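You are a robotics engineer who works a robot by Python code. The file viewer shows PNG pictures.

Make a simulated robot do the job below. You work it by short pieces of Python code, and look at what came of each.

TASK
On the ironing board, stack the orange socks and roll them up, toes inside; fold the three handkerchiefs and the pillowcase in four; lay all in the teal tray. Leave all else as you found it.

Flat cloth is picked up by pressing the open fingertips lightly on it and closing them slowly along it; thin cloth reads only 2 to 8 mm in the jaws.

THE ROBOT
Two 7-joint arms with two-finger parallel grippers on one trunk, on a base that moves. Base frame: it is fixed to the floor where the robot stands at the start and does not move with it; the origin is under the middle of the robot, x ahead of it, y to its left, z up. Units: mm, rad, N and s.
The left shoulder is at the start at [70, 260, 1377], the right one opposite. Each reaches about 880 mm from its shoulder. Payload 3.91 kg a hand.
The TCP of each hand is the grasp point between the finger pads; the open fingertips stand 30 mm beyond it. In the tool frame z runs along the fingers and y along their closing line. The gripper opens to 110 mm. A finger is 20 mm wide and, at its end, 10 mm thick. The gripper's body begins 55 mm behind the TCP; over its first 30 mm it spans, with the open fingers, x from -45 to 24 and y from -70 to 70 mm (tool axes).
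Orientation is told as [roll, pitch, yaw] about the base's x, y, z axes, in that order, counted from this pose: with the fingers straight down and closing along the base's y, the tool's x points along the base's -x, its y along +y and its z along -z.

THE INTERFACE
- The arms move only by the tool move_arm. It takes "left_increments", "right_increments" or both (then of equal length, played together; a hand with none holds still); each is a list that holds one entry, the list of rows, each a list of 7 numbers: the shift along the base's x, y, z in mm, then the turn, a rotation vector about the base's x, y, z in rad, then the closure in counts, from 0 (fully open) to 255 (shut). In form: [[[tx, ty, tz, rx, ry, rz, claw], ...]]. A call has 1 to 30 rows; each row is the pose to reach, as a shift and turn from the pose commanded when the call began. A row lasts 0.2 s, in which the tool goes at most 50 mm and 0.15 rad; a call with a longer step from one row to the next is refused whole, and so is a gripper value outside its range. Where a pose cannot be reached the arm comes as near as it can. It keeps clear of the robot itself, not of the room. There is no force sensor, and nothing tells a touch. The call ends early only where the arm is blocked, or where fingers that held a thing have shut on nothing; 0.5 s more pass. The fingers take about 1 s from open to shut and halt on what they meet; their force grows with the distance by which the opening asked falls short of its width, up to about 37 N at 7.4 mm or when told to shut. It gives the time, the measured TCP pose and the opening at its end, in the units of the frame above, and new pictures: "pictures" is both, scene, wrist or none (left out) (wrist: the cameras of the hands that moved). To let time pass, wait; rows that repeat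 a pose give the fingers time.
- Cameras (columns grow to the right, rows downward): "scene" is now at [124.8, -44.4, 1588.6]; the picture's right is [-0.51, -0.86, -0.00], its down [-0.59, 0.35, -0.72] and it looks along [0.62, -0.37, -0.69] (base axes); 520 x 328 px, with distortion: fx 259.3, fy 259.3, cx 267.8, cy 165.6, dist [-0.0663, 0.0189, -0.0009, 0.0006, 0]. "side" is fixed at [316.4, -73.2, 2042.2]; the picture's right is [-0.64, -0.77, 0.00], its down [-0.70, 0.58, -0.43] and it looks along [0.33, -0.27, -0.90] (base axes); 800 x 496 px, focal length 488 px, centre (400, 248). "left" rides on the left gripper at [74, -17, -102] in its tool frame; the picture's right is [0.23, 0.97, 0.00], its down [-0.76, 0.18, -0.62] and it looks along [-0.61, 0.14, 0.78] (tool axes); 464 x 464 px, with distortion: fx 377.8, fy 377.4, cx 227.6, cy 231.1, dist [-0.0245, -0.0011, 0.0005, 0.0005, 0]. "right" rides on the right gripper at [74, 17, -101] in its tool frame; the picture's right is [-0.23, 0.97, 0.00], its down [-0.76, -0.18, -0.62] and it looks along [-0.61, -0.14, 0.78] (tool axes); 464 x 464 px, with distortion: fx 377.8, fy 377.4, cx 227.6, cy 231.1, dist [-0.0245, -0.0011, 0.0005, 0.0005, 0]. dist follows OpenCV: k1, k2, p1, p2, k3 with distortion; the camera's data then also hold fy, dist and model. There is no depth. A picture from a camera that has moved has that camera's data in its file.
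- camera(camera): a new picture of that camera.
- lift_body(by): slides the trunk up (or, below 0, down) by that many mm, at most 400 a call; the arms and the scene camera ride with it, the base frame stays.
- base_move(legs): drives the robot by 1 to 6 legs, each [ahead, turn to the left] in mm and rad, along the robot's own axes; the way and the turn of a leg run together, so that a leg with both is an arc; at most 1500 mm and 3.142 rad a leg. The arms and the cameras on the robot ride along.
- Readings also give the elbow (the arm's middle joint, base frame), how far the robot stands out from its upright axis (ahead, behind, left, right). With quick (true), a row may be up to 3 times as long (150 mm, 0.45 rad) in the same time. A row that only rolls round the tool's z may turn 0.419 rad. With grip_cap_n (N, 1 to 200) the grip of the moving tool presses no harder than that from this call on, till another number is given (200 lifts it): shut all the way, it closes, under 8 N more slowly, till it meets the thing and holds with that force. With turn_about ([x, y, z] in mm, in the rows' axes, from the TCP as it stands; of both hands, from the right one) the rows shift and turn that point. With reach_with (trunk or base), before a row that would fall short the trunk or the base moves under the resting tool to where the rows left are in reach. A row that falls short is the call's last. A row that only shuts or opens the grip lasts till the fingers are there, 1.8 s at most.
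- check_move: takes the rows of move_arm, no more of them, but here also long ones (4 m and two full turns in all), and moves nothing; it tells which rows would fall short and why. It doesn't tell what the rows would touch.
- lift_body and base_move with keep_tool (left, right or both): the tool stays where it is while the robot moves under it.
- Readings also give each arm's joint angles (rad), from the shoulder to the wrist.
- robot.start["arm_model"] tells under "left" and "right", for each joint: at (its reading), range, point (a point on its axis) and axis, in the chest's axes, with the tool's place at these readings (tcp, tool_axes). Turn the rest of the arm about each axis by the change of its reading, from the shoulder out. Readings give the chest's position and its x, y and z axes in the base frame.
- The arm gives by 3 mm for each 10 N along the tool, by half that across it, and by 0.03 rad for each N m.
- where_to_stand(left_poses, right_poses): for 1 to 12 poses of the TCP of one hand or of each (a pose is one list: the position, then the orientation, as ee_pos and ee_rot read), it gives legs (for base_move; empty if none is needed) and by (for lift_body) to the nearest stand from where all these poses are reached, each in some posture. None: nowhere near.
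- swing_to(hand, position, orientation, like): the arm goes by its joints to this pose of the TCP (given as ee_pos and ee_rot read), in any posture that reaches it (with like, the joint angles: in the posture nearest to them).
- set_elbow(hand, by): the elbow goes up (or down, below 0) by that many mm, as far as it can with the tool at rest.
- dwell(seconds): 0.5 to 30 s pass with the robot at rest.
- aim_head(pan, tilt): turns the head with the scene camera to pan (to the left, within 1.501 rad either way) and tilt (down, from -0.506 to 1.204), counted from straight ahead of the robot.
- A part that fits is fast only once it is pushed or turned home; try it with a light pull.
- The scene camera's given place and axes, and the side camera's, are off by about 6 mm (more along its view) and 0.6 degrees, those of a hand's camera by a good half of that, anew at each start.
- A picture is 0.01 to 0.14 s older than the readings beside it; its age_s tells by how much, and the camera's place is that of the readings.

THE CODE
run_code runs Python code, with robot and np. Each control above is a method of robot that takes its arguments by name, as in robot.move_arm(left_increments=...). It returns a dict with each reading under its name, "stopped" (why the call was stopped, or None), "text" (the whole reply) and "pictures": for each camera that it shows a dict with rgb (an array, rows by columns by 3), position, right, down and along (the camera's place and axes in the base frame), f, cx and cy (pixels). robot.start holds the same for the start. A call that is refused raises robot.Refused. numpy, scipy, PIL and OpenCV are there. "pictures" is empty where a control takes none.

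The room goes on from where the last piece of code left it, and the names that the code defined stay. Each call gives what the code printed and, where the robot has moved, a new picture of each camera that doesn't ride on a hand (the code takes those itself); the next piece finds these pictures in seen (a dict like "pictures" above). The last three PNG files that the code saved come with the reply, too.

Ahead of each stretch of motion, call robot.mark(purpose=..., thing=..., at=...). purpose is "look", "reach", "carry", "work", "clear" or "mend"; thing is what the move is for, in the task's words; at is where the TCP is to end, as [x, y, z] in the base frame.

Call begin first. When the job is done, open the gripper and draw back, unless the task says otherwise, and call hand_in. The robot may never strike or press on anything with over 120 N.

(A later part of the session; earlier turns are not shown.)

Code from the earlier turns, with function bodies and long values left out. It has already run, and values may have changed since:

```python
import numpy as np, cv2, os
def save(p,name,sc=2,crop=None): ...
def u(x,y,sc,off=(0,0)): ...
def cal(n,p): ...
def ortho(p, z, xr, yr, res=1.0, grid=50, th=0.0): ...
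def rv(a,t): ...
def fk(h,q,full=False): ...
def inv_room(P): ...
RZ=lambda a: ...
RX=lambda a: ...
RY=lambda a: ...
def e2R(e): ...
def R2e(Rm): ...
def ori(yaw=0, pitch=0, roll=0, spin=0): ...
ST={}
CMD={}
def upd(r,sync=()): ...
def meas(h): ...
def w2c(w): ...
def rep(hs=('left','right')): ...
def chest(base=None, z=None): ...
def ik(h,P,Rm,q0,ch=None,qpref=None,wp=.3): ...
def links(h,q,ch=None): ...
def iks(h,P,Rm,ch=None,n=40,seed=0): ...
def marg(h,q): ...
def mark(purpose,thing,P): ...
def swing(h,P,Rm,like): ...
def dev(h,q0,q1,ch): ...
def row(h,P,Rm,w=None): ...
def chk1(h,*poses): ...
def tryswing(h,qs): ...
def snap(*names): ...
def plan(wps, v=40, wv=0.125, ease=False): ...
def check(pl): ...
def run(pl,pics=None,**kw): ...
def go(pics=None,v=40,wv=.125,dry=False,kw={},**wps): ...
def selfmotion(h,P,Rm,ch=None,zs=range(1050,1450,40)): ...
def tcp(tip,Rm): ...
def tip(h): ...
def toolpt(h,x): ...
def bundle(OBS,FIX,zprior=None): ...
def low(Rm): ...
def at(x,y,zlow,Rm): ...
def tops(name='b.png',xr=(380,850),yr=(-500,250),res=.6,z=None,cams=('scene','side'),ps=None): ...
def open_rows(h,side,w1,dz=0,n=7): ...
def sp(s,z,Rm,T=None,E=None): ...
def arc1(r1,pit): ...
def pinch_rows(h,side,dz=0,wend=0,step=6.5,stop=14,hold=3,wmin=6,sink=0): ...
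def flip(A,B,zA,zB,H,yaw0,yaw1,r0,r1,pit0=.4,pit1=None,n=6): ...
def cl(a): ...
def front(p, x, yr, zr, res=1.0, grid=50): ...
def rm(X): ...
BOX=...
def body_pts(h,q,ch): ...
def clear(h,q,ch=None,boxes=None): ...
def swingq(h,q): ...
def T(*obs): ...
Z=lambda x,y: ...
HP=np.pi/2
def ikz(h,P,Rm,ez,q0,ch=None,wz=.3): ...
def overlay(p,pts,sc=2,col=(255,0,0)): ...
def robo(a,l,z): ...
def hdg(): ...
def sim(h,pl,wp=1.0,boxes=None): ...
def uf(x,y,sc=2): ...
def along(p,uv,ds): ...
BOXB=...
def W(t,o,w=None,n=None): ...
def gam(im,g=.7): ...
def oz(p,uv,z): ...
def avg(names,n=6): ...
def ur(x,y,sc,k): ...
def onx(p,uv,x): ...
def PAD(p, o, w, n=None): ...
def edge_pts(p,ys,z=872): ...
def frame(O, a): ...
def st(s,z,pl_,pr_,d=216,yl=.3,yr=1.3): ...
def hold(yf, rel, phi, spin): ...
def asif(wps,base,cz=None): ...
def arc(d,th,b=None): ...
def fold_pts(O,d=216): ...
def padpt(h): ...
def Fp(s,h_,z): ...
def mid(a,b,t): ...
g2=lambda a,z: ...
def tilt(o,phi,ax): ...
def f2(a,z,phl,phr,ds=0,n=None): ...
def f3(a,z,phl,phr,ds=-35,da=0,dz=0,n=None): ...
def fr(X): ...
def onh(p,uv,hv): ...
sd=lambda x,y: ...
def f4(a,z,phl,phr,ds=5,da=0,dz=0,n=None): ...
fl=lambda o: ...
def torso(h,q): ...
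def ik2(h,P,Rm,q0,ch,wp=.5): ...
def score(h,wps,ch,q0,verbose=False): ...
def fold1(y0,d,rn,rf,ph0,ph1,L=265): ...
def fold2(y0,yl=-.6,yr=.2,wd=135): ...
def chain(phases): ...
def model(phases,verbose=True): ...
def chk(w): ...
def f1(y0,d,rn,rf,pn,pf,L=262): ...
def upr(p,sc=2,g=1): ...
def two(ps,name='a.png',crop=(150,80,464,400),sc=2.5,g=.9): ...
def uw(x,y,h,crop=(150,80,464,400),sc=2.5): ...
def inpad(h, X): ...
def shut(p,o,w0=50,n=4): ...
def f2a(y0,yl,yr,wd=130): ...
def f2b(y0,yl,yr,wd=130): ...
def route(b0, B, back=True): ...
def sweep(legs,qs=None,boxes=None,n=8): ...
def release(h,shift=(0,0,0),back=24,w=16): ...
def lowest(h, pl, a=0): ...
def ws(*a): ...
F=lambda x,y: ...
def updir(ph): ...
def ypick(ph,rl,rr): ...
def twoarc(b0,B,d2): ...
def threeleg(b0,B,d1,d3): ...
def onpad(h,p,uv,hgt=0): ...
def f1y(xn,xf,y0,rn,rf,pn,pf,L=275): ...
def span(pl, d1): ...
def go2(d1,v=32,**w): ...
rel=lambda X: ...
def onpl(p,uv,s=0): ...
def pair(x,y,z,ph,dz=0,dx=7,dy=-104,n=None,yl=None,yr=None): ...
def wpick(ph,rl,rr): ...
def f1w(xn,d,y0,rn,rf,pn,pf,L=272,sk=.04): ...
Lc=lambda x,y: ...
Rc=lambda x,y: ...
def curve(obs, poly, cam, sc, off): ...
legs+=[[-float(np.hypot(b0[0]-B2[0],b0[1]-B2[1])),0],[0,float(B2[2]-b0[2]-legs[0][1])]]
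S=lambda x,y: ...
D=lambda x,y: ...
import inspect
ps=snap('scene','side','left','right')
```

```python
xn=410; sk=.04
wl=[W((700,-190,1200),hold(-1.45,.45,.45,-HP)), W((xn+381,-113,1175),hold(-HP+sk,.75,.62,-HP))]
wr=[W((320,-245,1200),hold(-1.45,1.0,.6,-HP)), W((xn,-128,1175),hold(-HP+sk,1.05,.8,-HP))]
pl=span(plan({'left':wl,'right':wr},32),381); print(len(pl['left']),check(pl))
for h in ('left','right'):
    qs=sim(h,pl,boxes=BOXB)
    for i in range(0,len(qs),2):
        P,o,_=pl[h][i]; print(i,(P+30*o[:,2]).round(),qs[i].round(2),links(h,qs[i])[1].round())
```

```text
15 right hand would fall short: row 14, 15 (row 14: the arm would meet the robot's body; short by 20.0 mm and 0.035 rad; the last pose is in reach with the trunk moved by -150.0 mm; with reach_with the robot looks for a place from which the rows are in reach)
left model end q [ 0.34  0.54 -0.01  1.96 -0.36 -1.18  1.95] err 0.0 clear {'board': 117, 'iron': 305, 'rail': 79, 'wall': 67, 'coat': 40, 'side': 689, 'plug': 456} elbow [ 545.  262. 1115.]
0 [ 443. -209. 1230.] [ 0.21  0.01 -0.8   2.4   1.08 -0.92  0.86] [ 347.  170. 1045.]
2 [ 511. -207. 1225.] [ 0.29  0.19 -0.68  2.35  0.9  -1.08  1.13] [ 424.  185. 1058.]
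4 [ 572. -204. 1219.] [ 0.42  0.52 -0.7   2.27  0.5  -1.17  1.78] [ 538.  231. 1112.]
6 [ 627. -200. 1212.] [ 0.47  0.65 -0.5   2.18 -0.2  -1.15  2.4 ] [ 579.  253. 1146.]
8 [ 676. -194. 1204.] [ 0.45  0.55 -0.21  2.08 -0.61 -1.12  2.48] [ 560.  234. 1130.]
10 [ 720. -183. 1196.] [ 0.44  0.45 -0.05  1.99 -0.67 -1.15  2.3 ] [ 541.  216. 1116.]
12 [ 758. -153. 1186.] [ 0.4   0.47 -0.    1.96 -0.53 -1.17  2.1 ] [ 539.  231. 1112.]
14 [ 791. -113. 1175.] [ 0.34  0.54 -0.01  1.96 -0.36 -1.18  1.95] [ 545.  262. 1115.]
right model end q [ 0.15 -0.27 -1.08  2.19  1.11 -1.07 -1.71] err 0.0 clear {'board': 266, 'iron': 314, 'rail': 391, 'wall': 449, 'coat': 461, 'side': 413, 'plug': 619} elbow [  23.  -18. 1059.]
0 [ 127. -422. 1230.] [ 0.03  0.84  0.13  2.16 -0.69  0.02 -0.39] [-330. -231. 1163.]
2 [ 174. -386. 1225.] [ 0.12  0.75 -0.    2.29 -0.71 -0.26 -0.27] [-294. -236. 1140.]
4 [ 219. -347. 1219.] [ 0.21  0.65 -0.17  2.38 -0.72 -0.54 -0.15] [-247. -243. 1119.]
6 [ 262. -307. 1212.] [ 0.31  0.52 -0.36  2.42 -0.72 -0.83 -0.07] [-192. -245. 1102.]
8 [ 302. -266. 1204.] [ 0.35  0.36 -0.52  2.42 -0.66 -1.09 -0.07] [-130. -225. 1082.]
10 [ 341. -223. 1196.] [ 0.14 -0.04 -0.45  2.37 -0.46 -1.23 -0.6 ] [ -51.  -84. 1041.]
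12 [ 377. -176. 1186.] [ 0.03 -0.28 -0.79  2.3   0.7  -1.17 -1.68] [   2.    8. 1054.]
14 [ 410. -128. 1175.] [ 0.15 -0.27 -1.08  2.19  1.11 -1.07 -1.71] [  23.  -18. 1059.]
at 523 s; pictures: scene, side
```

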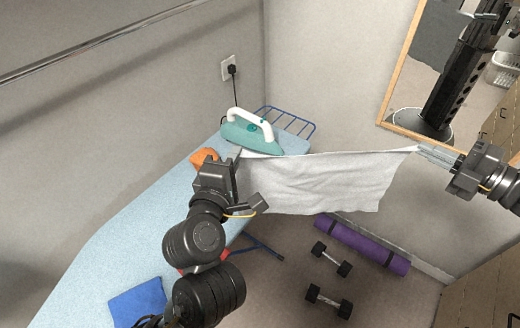

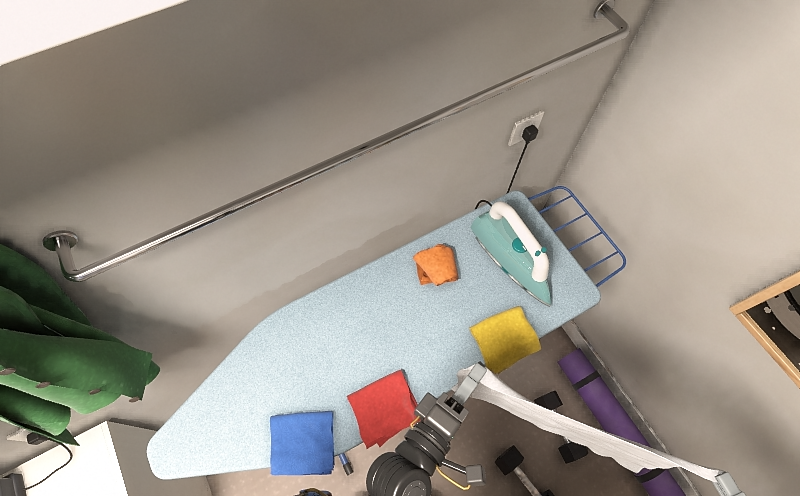

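```python
def tryit(midr,endr,y=-128,z=1175,x=410):
    wr=[W(midr[0],hold(-1.45,midr[1],midr[2],-HP)), W((x,y,z),hold(-HP+sk,endr[0],endr[1],-HP))]
    pl=plan({'right':wr},32); t=check(pl); print(midr,endr,y,z,x,'->',t[:150])
for midr in (((320,-245,1200),1.0,.6),((340,-260,1200),1.1,.7)):
    for endr in ((1.05,.8),(1.2,.8),(1.05,1.0),(1.2,1.0),(.9,1.0),(1.3,.6)):
        tryit(midr,endr)
```

```text
((320, -245, 1200), 1.0, 0.6) (1.05, 0.8) -128 1175 410 -> right hand would fall short: row 14, 15 (row 14: the arm would meet the robot's body; short by 29.0 mm and 0.035 rad; the last pose is in reach with t
((320, -245, 1200), 1.0, 0.6) (1.2, 0.8) -128 1175 410 -> right hand would fall short: row 15 (row 15: the arm would meet the other arm; short by 7.0 mm and 0.017 rad; the last pose is in reach with the trunk
((320, -245, 1200), 1.0, 0.6) (1.05, 1.0) -128 1175 410 -> right hand would fall short: row 13, 14, 15 (row 13: the arm would meet the robot's body; short by 18.0 mm and 0.052 rad; the last pose is in reach wi
((320, -245, 1200), 1.0, 0.6) (1.2, 1.0) -128 1175 410 -> right hand would fall short: row 15 (row 15: the arm would meet the other arm; short by 8.0 mm and 0.017 rad; the last pose is in reach with the trunk
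((320, -245, 1200), 1.0, 0.6) (0.9, 1.0) -128 1175 410 -> right hand would fall short: row 12, 14, 15 (row 12: the arm would meet the robot's body; short by 24.0 mm and 0.07 rad; the last pose is in reach wit
((320, -245, 1200), 1.0, 0.6) (1.3, 0.6) -128 1175 410 -> every row is in reach
((340, -260, 1200), 1.1, 0.7) (1.05, 0.8) -128 1175 410 -> right hand would fall short: row 14, 15 (row 14: the arm would meet the other arm; short by 32.0 mm and 0.035 rad; the last pose is in reach with the 
((340, -260, 1200), 1.1, 0.7) (1.2, 0.8) -128 1175 410 -> right hand would fall short: row 15 (row 15: the arm would meet the other arm; short by 8.0 mm and 0.0 rad; the last pose is in reach with the trunk m
((340, -260, 1200), 1.1, 0.7) (1.05, 1.0) -128 1175 410 -> right hand would fall short: row 14, 15 (row 14: the arm would meet the other arm; short by 25.0 mm and 0.052 rad; the last pose is in reach with the 
((340, -260, 1200), 1.1, 0.7) (1.2, 1.0) -128 1175 410 -> right hand would fall short: row 15 (row 15: the arm would meet the robot's body; short by 27.0 mm and 0.052 rad; the last pose is in reach with the t
((340, -260, 1200), 1.1, 0.7) (0.9, 1.0) -128 1175 410 -> right hand would fall short: row 13, 14, 15 (row 13: the arm would meet the robot's body; short by 7.0 mm and 0.017 rad; the last pose is in reach wit
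((340, -260, 1200), 1.1, 0.7) (1.3, 0.6) -128 1175 410 -> every row is in reach
at 523 s; pictures: scene, side
```

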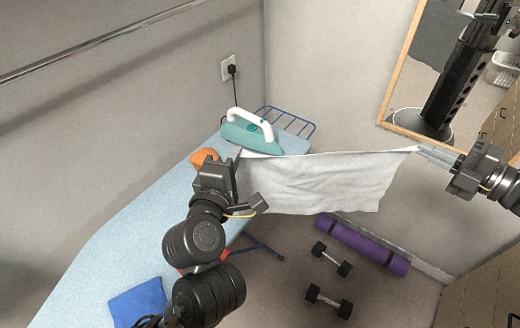

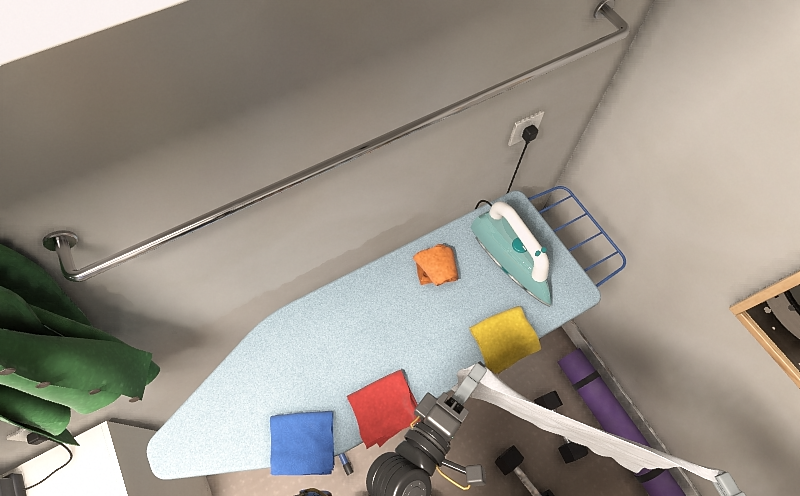

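```python
def seq(rn,pn,y0=-140,xn=410,rf=(.75,.45),pf=(.62,.68),L=272,mr=(1.0,.6)):
    f=f1w(xn,381,y0,rn,rf,pn,pf,L)
    w={'left':[W((700,-190,1200),hold(-1.45,.45,.45,-HP))]+f['left'],'right':[W((320,-245,1200),hold(-1.45,mr[0],mr[1],-HP))]+f['right']}
    return w
for rn in ((1.05,.82),(1.15,.82),(1.25,.82)):
    for pn in ((.8,.55),(.6,.55),(.45,.5)):
        pl=plan(seq(rn,pn),45); print(rn,pn,len(pl['left']),check(pl)[:170])
```

```text
(1.05, 0.82) (0.8, 0.55) 26 every row is in reach
(1.05, 0.82) (0.6, 0.55) 25 every row is in reach
(1.05, 0.82) (0.45, 0.5) 25 every row is in reach
(1.15, 0.82) (0.8, 0.55) 26 every row is in reach
(1.15, 0.82) (0.6, 0.55) 25 every row is in reach
(1.15, 0.82) (0.45, 0.5) 25 every row is in reach
(1.25, 0.82) (0.8, 0.55) 25 every row is in reach
(1.25, 0.82) (0.6, 0.55) 26 every row is in reach
(1.25, 0.82) (0.45, 0.5) 25 every row is in reach
at 523 s; pictures: scene, side
```

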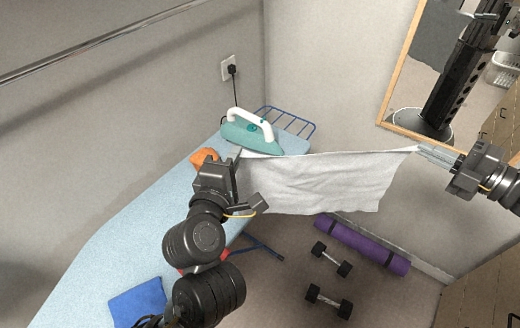

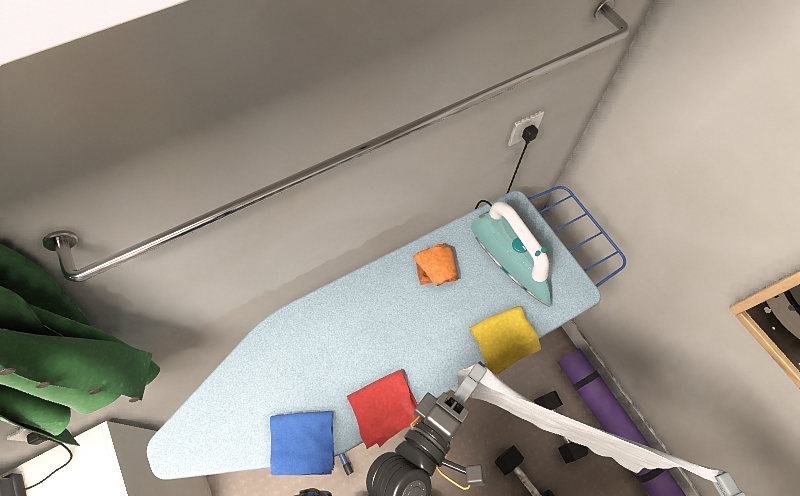

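```python
wl=[W((700,-190,1195),hold(-1.45,.45,.45,-HP)), W((xn+381,-113,1166),hold(-HP+sk,.75,.62,-HP))]
wr=[W((320,-245,1195),hold(-1.45,1.0,.55,-HP)), W((xn,-128,1166),hold(-HP+sk,1.12,.65,-HP))]
pl=span(plan({'left':wl,'right':wr},30),381); t=check(pl); print(len(pl['left']),t)
if t=='every row is in reach':
    k=10
    mark('carry','pillowcase',pl['right'][-1][0])
    run({h:v[:k] for h,v in pl.items()}); rep(); rest={h:v[k:] for h,v in pl.items()}; print(check(rest))
    for h in rest: sim(h,rest,boxes=BOXB)
```

```text
15 every row is in reach
left pos [ 684.6 -167.6 1206.3] err [ 1.8 -0.  -0.4] rot err [-0.003  0.002 -0.001] w 1.9 q [ 0.81  0.92 -0.88  2.02 -0.41 -1.02  2.89] elbow [ 652.  273. 1255.]
right pos [ 296.6 -233.4 1202.8] err [ 1.9  0.7 -0.7] rot err [0.001 0.    0.002] w 1.9 q [ 0.14  0.01 -0.33  2.4  -0.65 -1.15 -0.5 ] elbow [ -68.  -99. 1039.]
t 526.2 stopped None chest z 1410.4
every row is in reach
left model end q [ 0.39  0.76 -0.26  1.95 -0.34 -1.13  2.24] err 0.0 clear {'board': 222, 'iron': 318, 'rail': 87, 'wall': 67, 'coat': 0, 'side': 704, 'plug': 455} elbow [ 591.  300. 1162.]
right model end q [ 0.1  -0.14 -1.05  2.17  0.73 -0.94 -1.46] err 0.0 clear {'board': 253, 'iron': 318, 'rail': 394, 'wall': 449, 'coat': 467, 'side': 658, 'plug': 620} elbow [ -24.  -34. 1043.]
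at 527 s; pictures: scene, side
```

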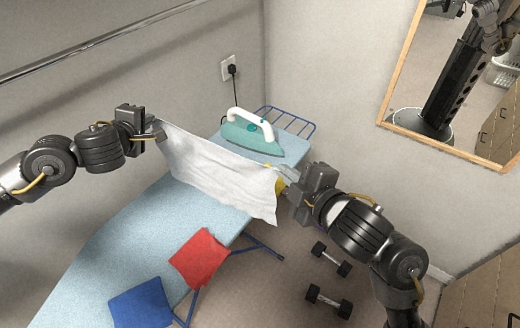

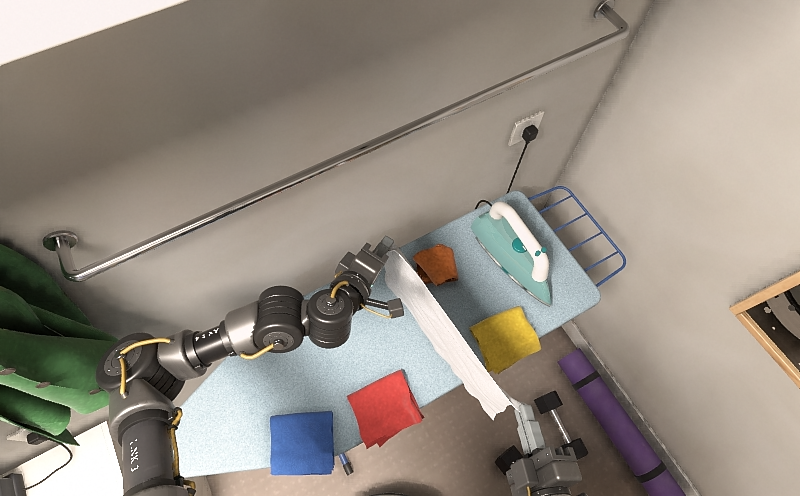

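```python
q=np.array(ST['left_joint angles']); P,o=CMD['left']
for ez in (1255,1220,1190,1160,1130,1100,1080):
    q,e=ikz('left',P,o,ez,q); print(ez,q.round(2),round(e,1),links('left',q)[1].round(),clear('left',q,None,BOXB))
```

```text
1255 [ 0.81  0.93 -0.88  2.03 -0.42 -1.03  2.89] 0.0 [ 653.  272. 1255.] {'board': 278, 'iron': 313, 'rail': 104, 'wall': 155, 'coat': 0, 'side': 698, 'plug': 455}
1220 [ 0.68  0.85 -0.66  2.03 -0.48 -1.05  2.79] 0.0 [ 635.  269. 1220.] {'board': 278, 'iron': 313, 'rail': 107, 'wall': 158, 'coat': 3, 'side': 698, 'plug': 455}
1190 [ 0.59  0.77 -0.49  2.02 -0.54 -1.06  2.7 ] 0.0 [ 616.  262. 1190.] {'board': 251, 'iron': 313, 'rail': 107, 'wall': 158, 'coat': 14, 'side': 698, 'plug': 455}
1160 [ 0.51  0.67 -0.33  2.02 -0.6  -1.08  2.59] 0.0 [ 592.  251. 1160.] {'board': 221, 'iron': 313, 'rail': 107, 'wall': 158, 'coat': 34, 'side': 698, 'plug': 455}
1130 [ 0.46  0.54 -0.17  2.02 -0.66 -1.1   2.46] 0.0 [ 561.  232. 1130.] {'board': 191, 'iron': 313, 'rail': 107, 'wall': 158, 'coat': 68, 'side': 698, 'plug': 455}
1100 [ 0.42  0.36  0.03  2.02 -0.73 -1.14  2.27] 0.0 [ 516.  200. 1100.] {'board': 161, 'iron': 313, 'rail': 107, 'wall': 158, 'coat': 121, 'side': 698, 'plug': 455}
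1080 [ 0.42  0.11  0.27  2.01 -0.78 -1.19  1.98] 0.0 [ 451.  145. 1080.] {'board': 141, 'iron': 313, 'rail': 107, 'wall': 158, 'coat': 206, 'side': 698, 'plug': 455}
at 527 s; pictures: none, as the robot has not moved
```

```python
c0={h:CMD[h] for h in CMD}
r=upd(robot.set_elbow(hand='left',by=-145),('left','right')); rep()
wl=[W((xn+381,-113,1166),hold(-HP+sk,.75,.62,-HP))]
wr=[W((xn,-128,1166),hold(-HP+sk,1.12,.65,-HP))]
pl=span(plan({'left':wl,'right':wr},28),381); print(len(pl['left']),check(pl))
for h in pl: sim(h,pl,boxes=BOXB)
```

```text
left pos [ 684.1 -168.  1205.9] err [0. 0. 0.] rot err [0. 0. 0.] w 1.9 q [ 0.43  0.41 -0.03  2.01 -0.69 -1.12  2.31] elbow [ 528.  211. 1108.]
right pos [ 296.3 -233.8 1202.8] err [0. 0. 0.] rot err [0. 0. 0.] w 1.9 q [ 0.13  0.01 -0.33  2.39 -0.65 -1.14 -0.51] elbow [ -68.  -97. 1040.]
t 529.8 stopped None chest z 1411.3
6 every row is in reach
left model end q [ 0.32  0.5   0.    1.95 -0.28 -1.16  1.85] err 0.0 clear {'board': 159, 'iron': 322, 'rail': 88, 'wall': 67, 'coat': 70, 'side': 710, 'plug': 461} elbow [ 533.  259. 1106.]
right model end q [ 0.13 -0.12 -1.08  2.17  0.76 -0.94 -1.44] err 0.0 clear {'board': 253, 'iron': 317, 'rail': 394, 'wall': 449, 'coat': 467, 'side': 656, 'plug': 621} elbow [ -24.  -44. 1044.]
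at 530 s; pictures: scene, side
```

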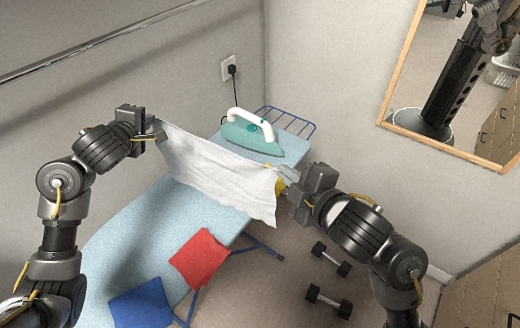

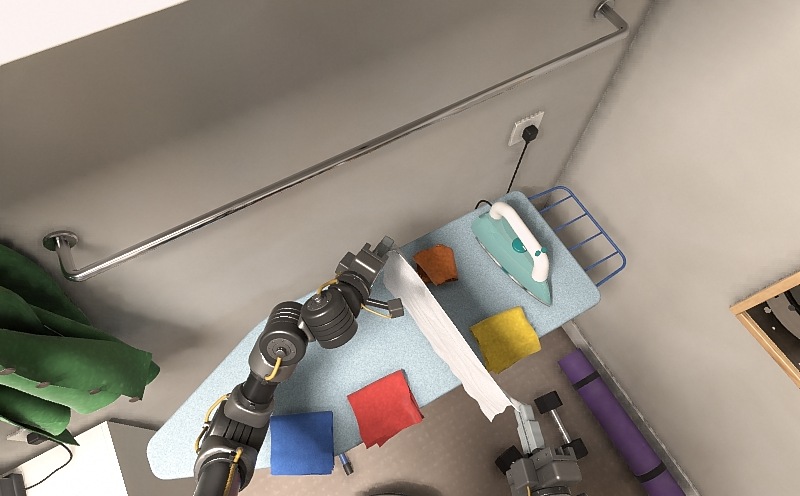

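```python
wl=[W((xn+381,-118,1170),hold(-HP+sk,.75,.62,-HP))]
wr=[W((xn,-133,1170),hold(-HP+sk,1.12,.65,-HP))]
mark('carry','pillowcase',wr[0][0])
pl=go2(381,26,left=wl,right=wr)
```

```text
left pos [ 769.6 -100.3 1182.4] err [-0.1  0.7 -0.4] rot err [ 0.002 -0.002  0.005] w 1.9 q [ 0.36  0.63 -0.15  1.94 -0.3  -1.16  2.05] elbow [ 565.  278. 1135.]
right pos [ 383.6 -123.2 1178.5] err [0.9 0.4 0.6] rot err [-0.001  0.003 -0.006] w 1.9 q [ 0.17 -0.11 -1.1   2.18  0.83 -0.96 -1.45] elbow [ -17.  -60. 1046.]
t 533.0 stopped None chest z 1411.1
at 533 s; pictures: scene, side
```

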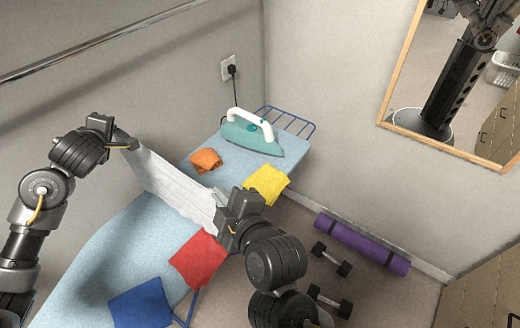

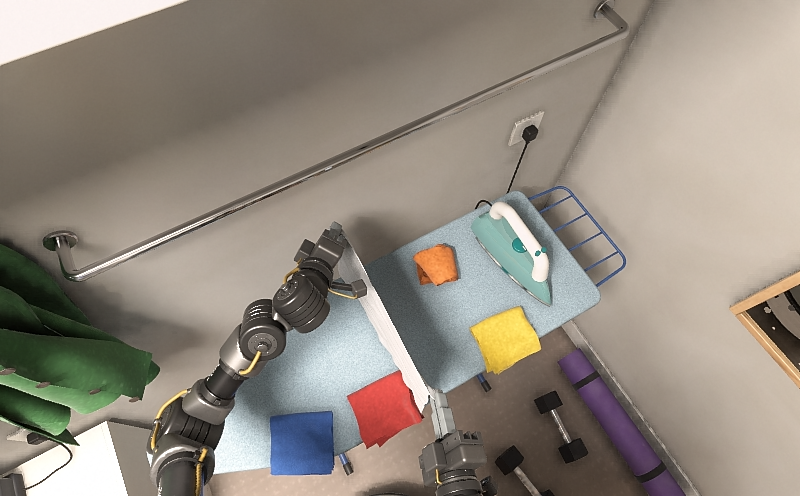

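```python
ps=avg(['scene','side','left','right'],6)
save(ps['scene'],'a.png',6,(100,120,280,290))
save(ps['side'],'b.png',5,(310,210,490,450))
two(ps,'c.png',(0,0,464,464),1.6)
```

```text
at 536 s; pictures: a.png, b.png, c.png
```

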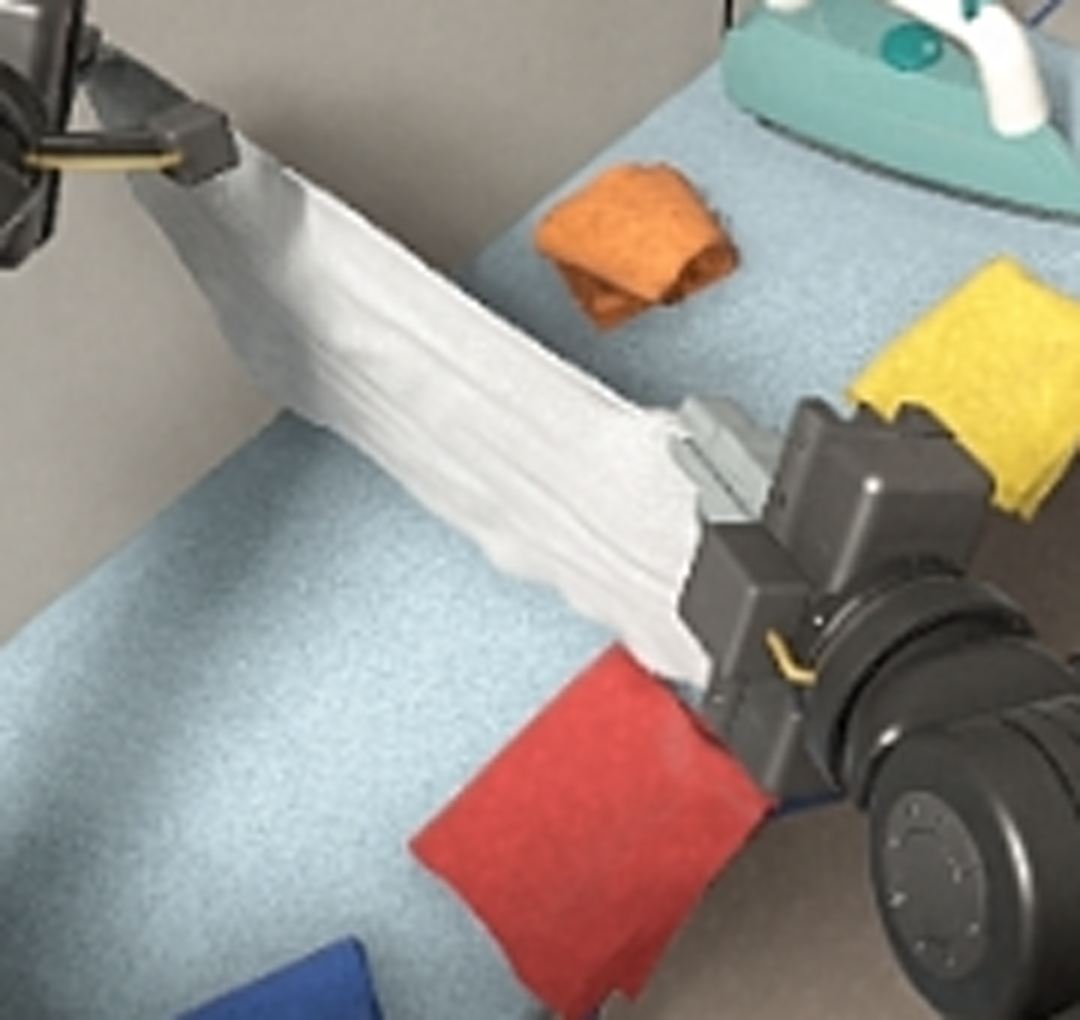

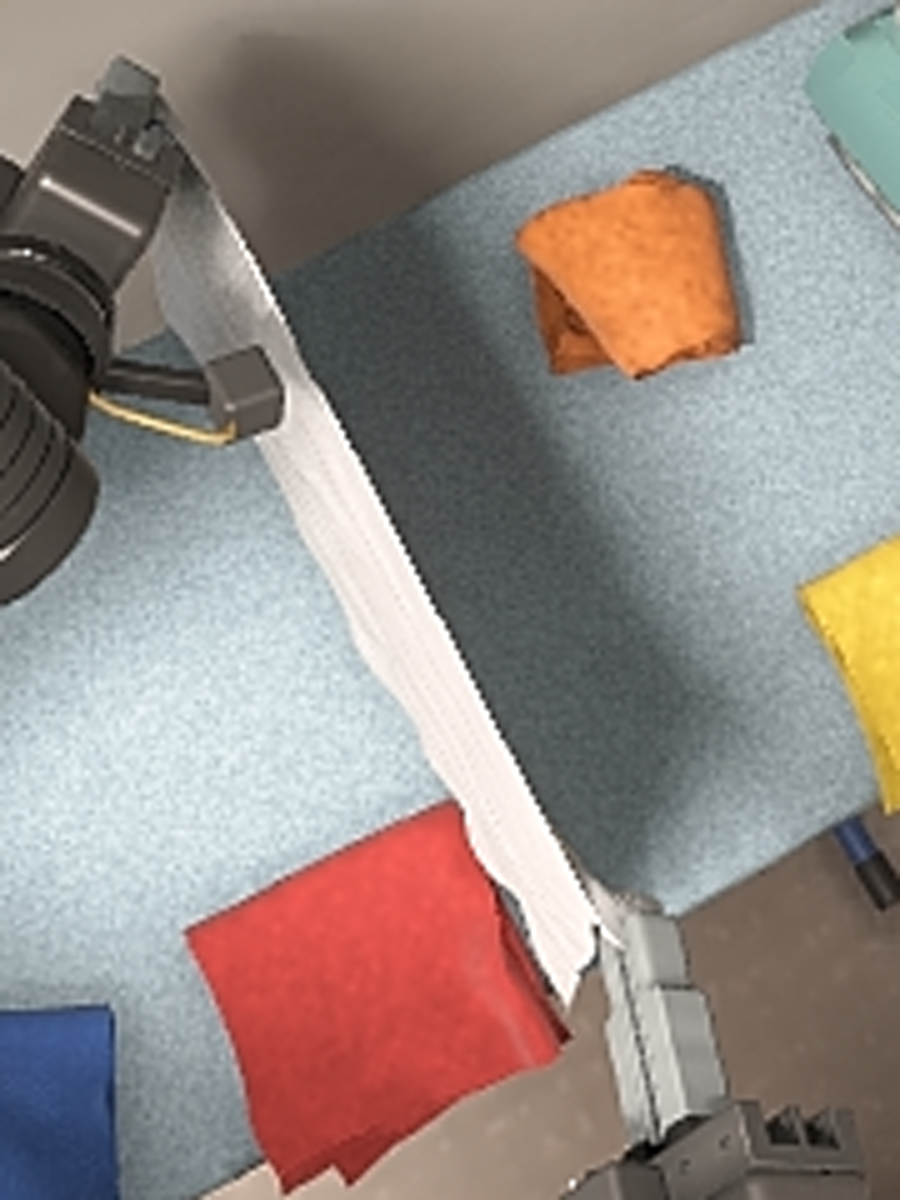

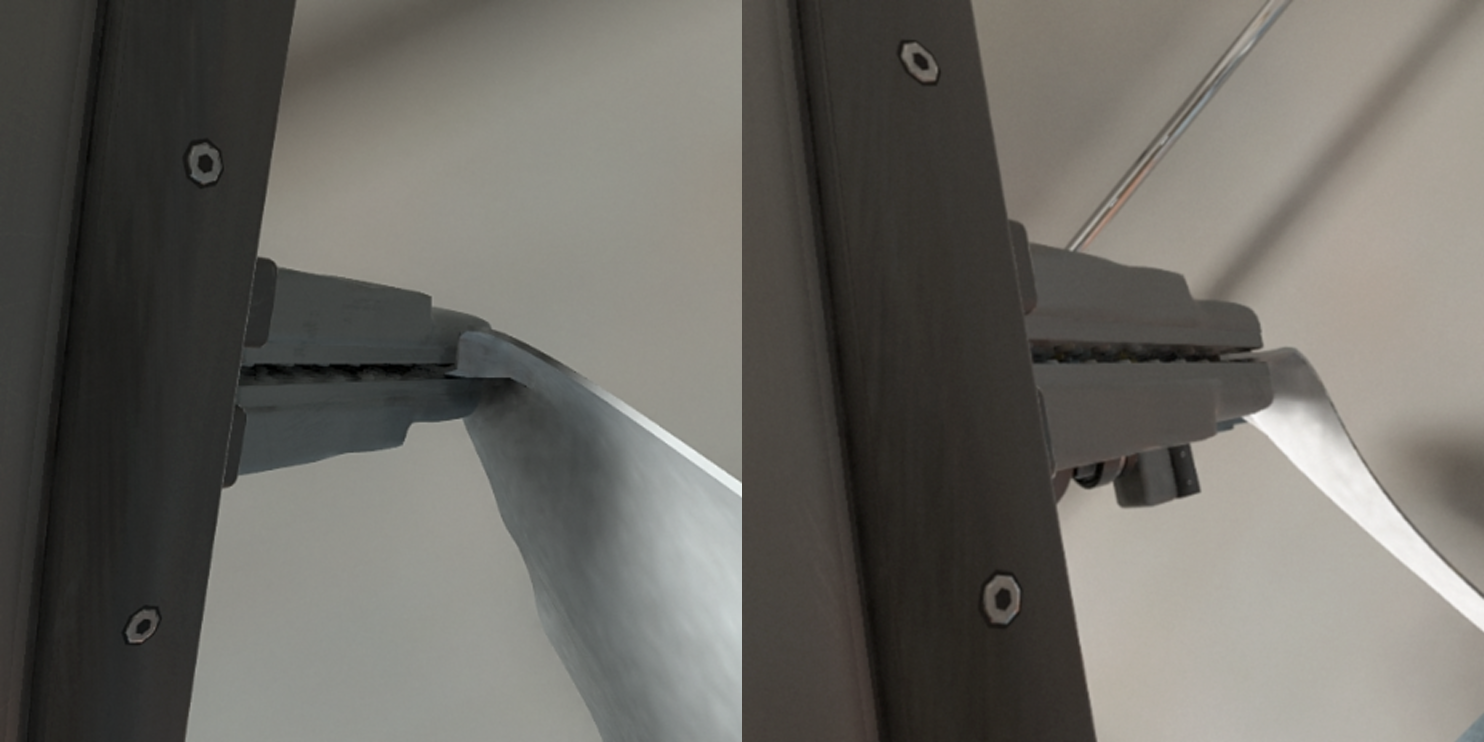

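```python
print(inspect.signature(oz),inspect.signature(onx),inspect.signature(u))
S=cal('scene',ps['scene']); D=cal('side',ps['side'])
us=lambda x,y:u(x,y,6,(100,120)); ud=lambda x,y:u(x,y,5,(310,210))
for z in (885,895,905):
    print(z,'side',[oz(D,ud(*p),z) for p in ((568,1008),(535,950),(510,890),(470,840),(425,750),(355,640),(300,530),(262,445),(200,365))])
    print(z,'scene',[oz(S,us(*p),z) for p in ((705,690),(650,672),(580,610),(555,585),(505,572),(480,545),(400,485),(330,428),(290,410),(255,380))])
print('red corner',T((S,us(620,643)),(D,ud(455,800))),T((S,us(412,847)),(D,ud(186,932))))
print('hem pts',T((S,us(505,572)),(D,ud(355,640))),T((S,us(650,672)),(D,ud(470,840))))
```

```text
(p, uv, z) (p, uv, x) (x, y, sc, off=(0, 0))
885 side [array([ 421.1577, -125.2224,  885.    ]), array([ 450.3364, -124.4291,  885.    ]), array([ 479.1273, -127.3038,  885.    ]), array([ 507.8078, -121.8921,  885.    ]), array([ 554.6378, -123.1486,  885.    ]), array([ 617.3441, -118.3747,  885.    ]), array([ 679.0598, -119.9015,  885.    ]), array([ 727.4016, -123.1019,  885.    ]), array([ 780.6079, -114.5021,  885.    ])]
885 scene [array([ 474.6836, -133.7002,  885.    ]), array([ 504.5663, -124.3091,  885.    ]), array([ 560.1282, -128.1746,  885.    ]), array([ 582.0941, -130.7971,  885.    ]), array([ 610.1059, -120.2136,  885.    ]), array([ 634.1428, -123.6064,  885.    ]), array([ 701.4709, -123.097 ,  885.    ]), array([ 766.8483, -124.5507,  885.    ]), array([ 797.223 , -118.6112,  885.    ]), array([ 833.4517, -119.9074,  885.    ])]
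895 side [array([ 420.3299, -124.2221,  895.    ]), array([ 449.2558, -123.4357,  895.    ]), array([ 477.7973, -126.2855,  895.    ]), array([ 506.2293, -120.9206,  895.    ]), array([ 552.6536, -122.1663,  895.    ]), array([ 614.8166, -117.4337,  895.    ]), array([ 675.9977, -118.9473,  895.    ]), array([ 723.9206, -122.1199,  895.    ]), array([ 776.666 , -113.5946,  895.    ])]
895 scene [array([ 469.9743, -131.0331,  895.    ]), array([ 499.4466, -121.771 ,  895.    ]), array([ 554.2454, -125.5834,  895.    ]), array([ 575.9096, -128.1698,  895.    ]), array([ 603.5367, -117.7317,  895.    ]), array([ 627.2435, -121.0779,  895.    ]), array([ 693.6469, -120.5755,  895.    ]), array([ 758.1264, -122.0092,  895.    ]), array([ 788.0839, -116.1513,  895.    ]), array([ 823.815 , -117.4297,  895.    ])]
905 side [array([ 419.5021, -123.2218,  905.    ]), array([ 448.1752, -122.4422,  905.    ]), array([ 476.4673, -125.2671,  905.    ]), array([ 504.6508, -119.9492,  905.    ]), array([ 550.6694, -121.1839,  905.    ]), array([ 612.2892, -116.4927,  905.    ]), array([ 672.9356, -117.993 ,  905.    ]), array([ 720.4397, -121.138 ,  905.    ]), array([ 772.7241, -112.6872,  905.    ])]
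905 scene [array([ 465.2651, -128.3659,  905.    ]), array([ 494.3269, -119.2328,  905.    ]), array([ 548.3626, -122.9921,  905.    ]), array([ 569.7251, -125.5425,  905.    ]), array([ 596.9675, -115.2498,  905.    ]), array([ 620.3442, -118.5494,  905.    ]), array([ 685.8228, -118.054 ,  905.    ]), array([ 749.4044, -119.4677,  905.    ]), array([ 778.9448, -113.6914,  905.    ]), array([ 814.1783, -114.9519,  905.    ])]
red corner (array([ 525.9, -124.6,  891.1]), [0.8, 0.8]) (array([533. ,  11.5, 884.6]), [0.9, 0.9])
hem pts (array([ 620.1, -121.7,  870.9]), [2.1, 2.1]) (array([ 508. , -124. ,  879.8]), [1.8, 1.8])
at 536 s; pictures: none, as the robot has not moved
```

```python
sk=.07; xn=404
wl=[W((xn+380,-119,1172),hold(-HP+sk,.74,.62,-HP),None,3)]
wr=[W((xn,-146,1172),hold(-HP+sk,1.10,.65,-HP),None,3)]
mark('work','pillowcase',wr[0][0])
pl=go2(381,26,left=wl,right=wr)
ps=avg(['scene','side'],6)
save(ps['scene'],'a.png',6,(100,120,280,290))
save(ps['side'],'b.png',5,(310,210,490,450))
```

```text
left pos [ 762.4 -103.  1184.7] err [-0.2 -0.6 -0.2] rot err [-0.001 -0.007 -0.   ] w 1.9 q [ 0.37  0.64 -0.19  1.96 -0.23 -1.2   2.03] elbow [ 567.  277. 1136.]
right pos [ 376.1 -137.2 1180. ] err [-0.5 -0.2 -0.2] rot err [-0.007 -0.     0.002] w 1.9 q [ 0.21 -0.05 -1.09  2.2   0.75 -1.01 -1.36] elbow [ -27.  -86. 1046.]
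t 537.9 stopped None chest z 1411.1
at 538 s; pictures: scene, side, a.png, b.png
```

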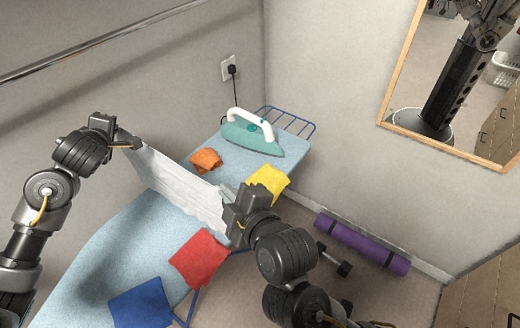

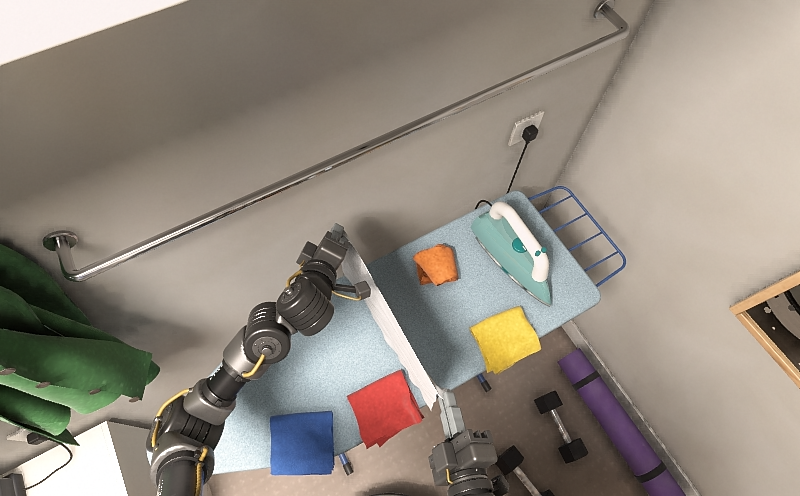

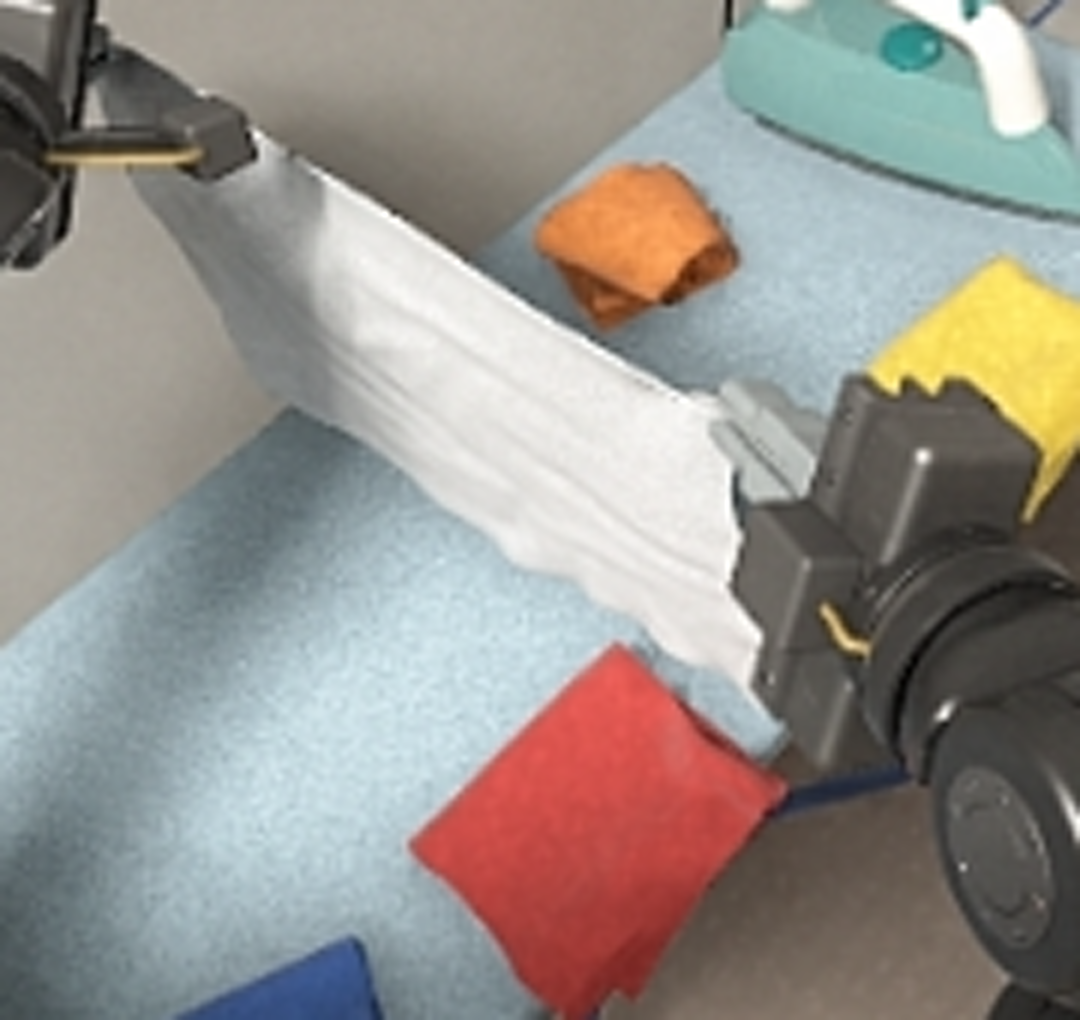

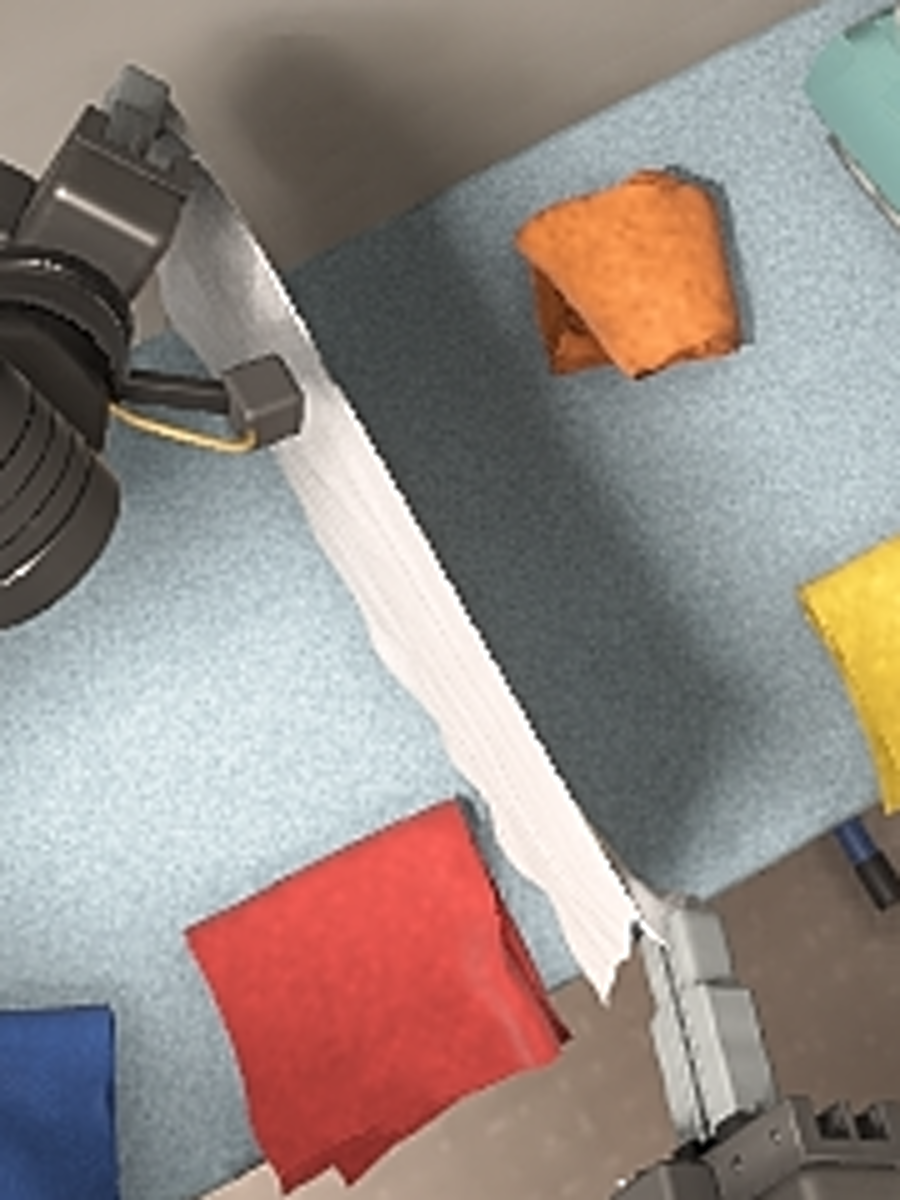

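```python
S=cal('scene',ps['scene']); D=cal('side',ps['side'])
z=888
print('side',[oz(D,ud(*p),z).round() for p in ((605,1002),(572,945),(548,890),(498,842),(445,745),(375,640),(312,525),(275,455),(205,365))])
print('scene',[oz(S,us(*p),z).round() for p in ((750,695),(680,655),(620,612),(570,580),(520,565),(490,540),(410,478),(335,428),(290,405),(260,382))])
def lay(y0,xn,L,rn=(1.1,.82),rf=(.74,.45),pn=(.65,.55),pf=(.62,.68),sk=.07,d=380):
    out={'left':[],'right':[]}
    for (s,z),t in (((16,866+L),.05),((72,812+L),.25),((176,885+L-170),.5)):
        f=lambda a:a[0]+(a[1]-a[0])*t
        out['right'].append(W((xn,y0-s,z),hold(-HP+sk,f(rn),f(pn),-HP))); out['left'].append(W((xn+d,y0-s+sk*d,z),hold(-HP+sk,f(rf),f(pf),-HP)))
    return out
w=lay(-140,404,284); pl=plan(w,26); print(len(pl['left']),check(pl))
for h in pl: sim(h,pl,boxes=BOXB); print([(x[0]+30*x[1][:,2]).round() for x in pl[h]])
```

```text
side [array([ 415., -141.,  888.]), array([ 444., -140.,  888.]), array([ 470., -142.,  888.]), array([ 500., -133.,  888.]), array([ 552., -132.,  888.]), array([ 612., -127.,  888.]), array([ 678., -126.,  888.]), array([ 719., -126.,  888.]), array([ 778., -116.,  888.])]
scene [array([ 453., -144.,  888.]), array([ 497., -140.,  888.]), array([ 540., -139.,  888.]), array([ 576., -137.,  888.]), array([ 605., -127.,  888.]), array([ 630., -128.,  888.]), array([ 698., -129.,  888.]), array([ 762., -125.,  888.]), array([ 798., -120.,  888.]), array([ 827., -120.,  888.])]
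10 every row is in reach
left model end q [ 0.61  0.29 -0.43  1.1   0.08 -0.66  1.71] err 0.0 clear {'board': 86, 'iron': 150, 'rail': 105, 'wall': 73, 'coat': 37, 'side': 593, 'plug': 323} elbow [ 518.  127. 1127.]
[array([ 784., -129., 1150.]), array([ 784., -146., 1131.]), array([ 784., -166., 1113.]), array([ 784., -185., 1096.]), array([ 784., -203., 1079.]), array([ 784., -221., 1062.]), array([ 784., -239., 1046.]), array([ 784., -256., 1030.]), array([ 784., -273., 1014.]), array([ 784., -289.,  999.])]
right model end q [ 0.41  0.28 -1.07  1.65  0.32 -0.57 -0.57] err 0.0 clear {'board': 89, 'iron': 148, 'rail': 406, 'wall': 455, 'coat': 493, 'side': 567, 'plug': 504} elbow [ -91. -214. 1077.]
[array([ 404., -156., 1150.]), array([ 404., -172., 1131.]), array([ 404., -192., 1113.]), array([ 404., -212., 1096.]), array([ 404., -230., 1079.]), array([ 404., -248., 1062.]), array([ 404., -265., 1046.]), array([ 404., -282., 1030.]), array([ 404., -299., 1014.]), array([ 404., -316.,  999.])]
at 538 s; pictures: scene, side
```

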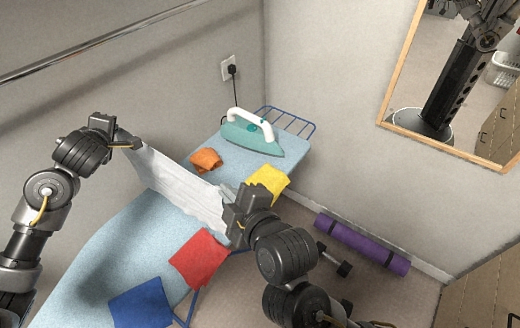

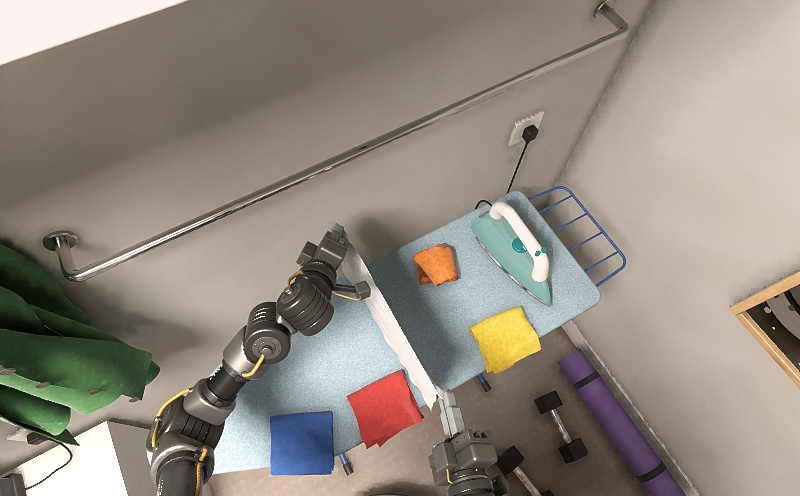

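```python
w=lay(-140,404,284)
w['right'][-1]=W((404,-308,1004),w['right'][-1][1]); w['left'][-1]=W((784,-282,1004),w['left'][-1][1])
mark('work','pillowcase',w['right'][-1][0])
go(v=26,**w)
ps=avg(['scene','side'],6)
tops('b.png',(380,850),(-400,-50),.5,ps=ps)
save(ps['scene'],'a.png',5,(110,110,320,290))
```

```text
left pos [ 764.9 -264.3 1018.7] err [-1.  -0.9 -0.3] rot err [-0.004  0.     0.007] w 1.9 q [ 0.63  0.36 -0.56  1.15  0.07 -0.7   1.87] elbow [ 537.  143. 1135.]
right pos [ 377.8 -296.9 1012.8] err [-0.7 -1.3 -0.9] rot err [-0.003 -0.002 -0.002] w 1.9 q [ 0.33  0.24 -0.96  1.68  0.28 -0.57 -0.68] elbow [ -91. -188. 1063.]
t 540.7 stopped None chest z 1410.9
at 541 s; pictures: scene, side, b.png, a.png
```

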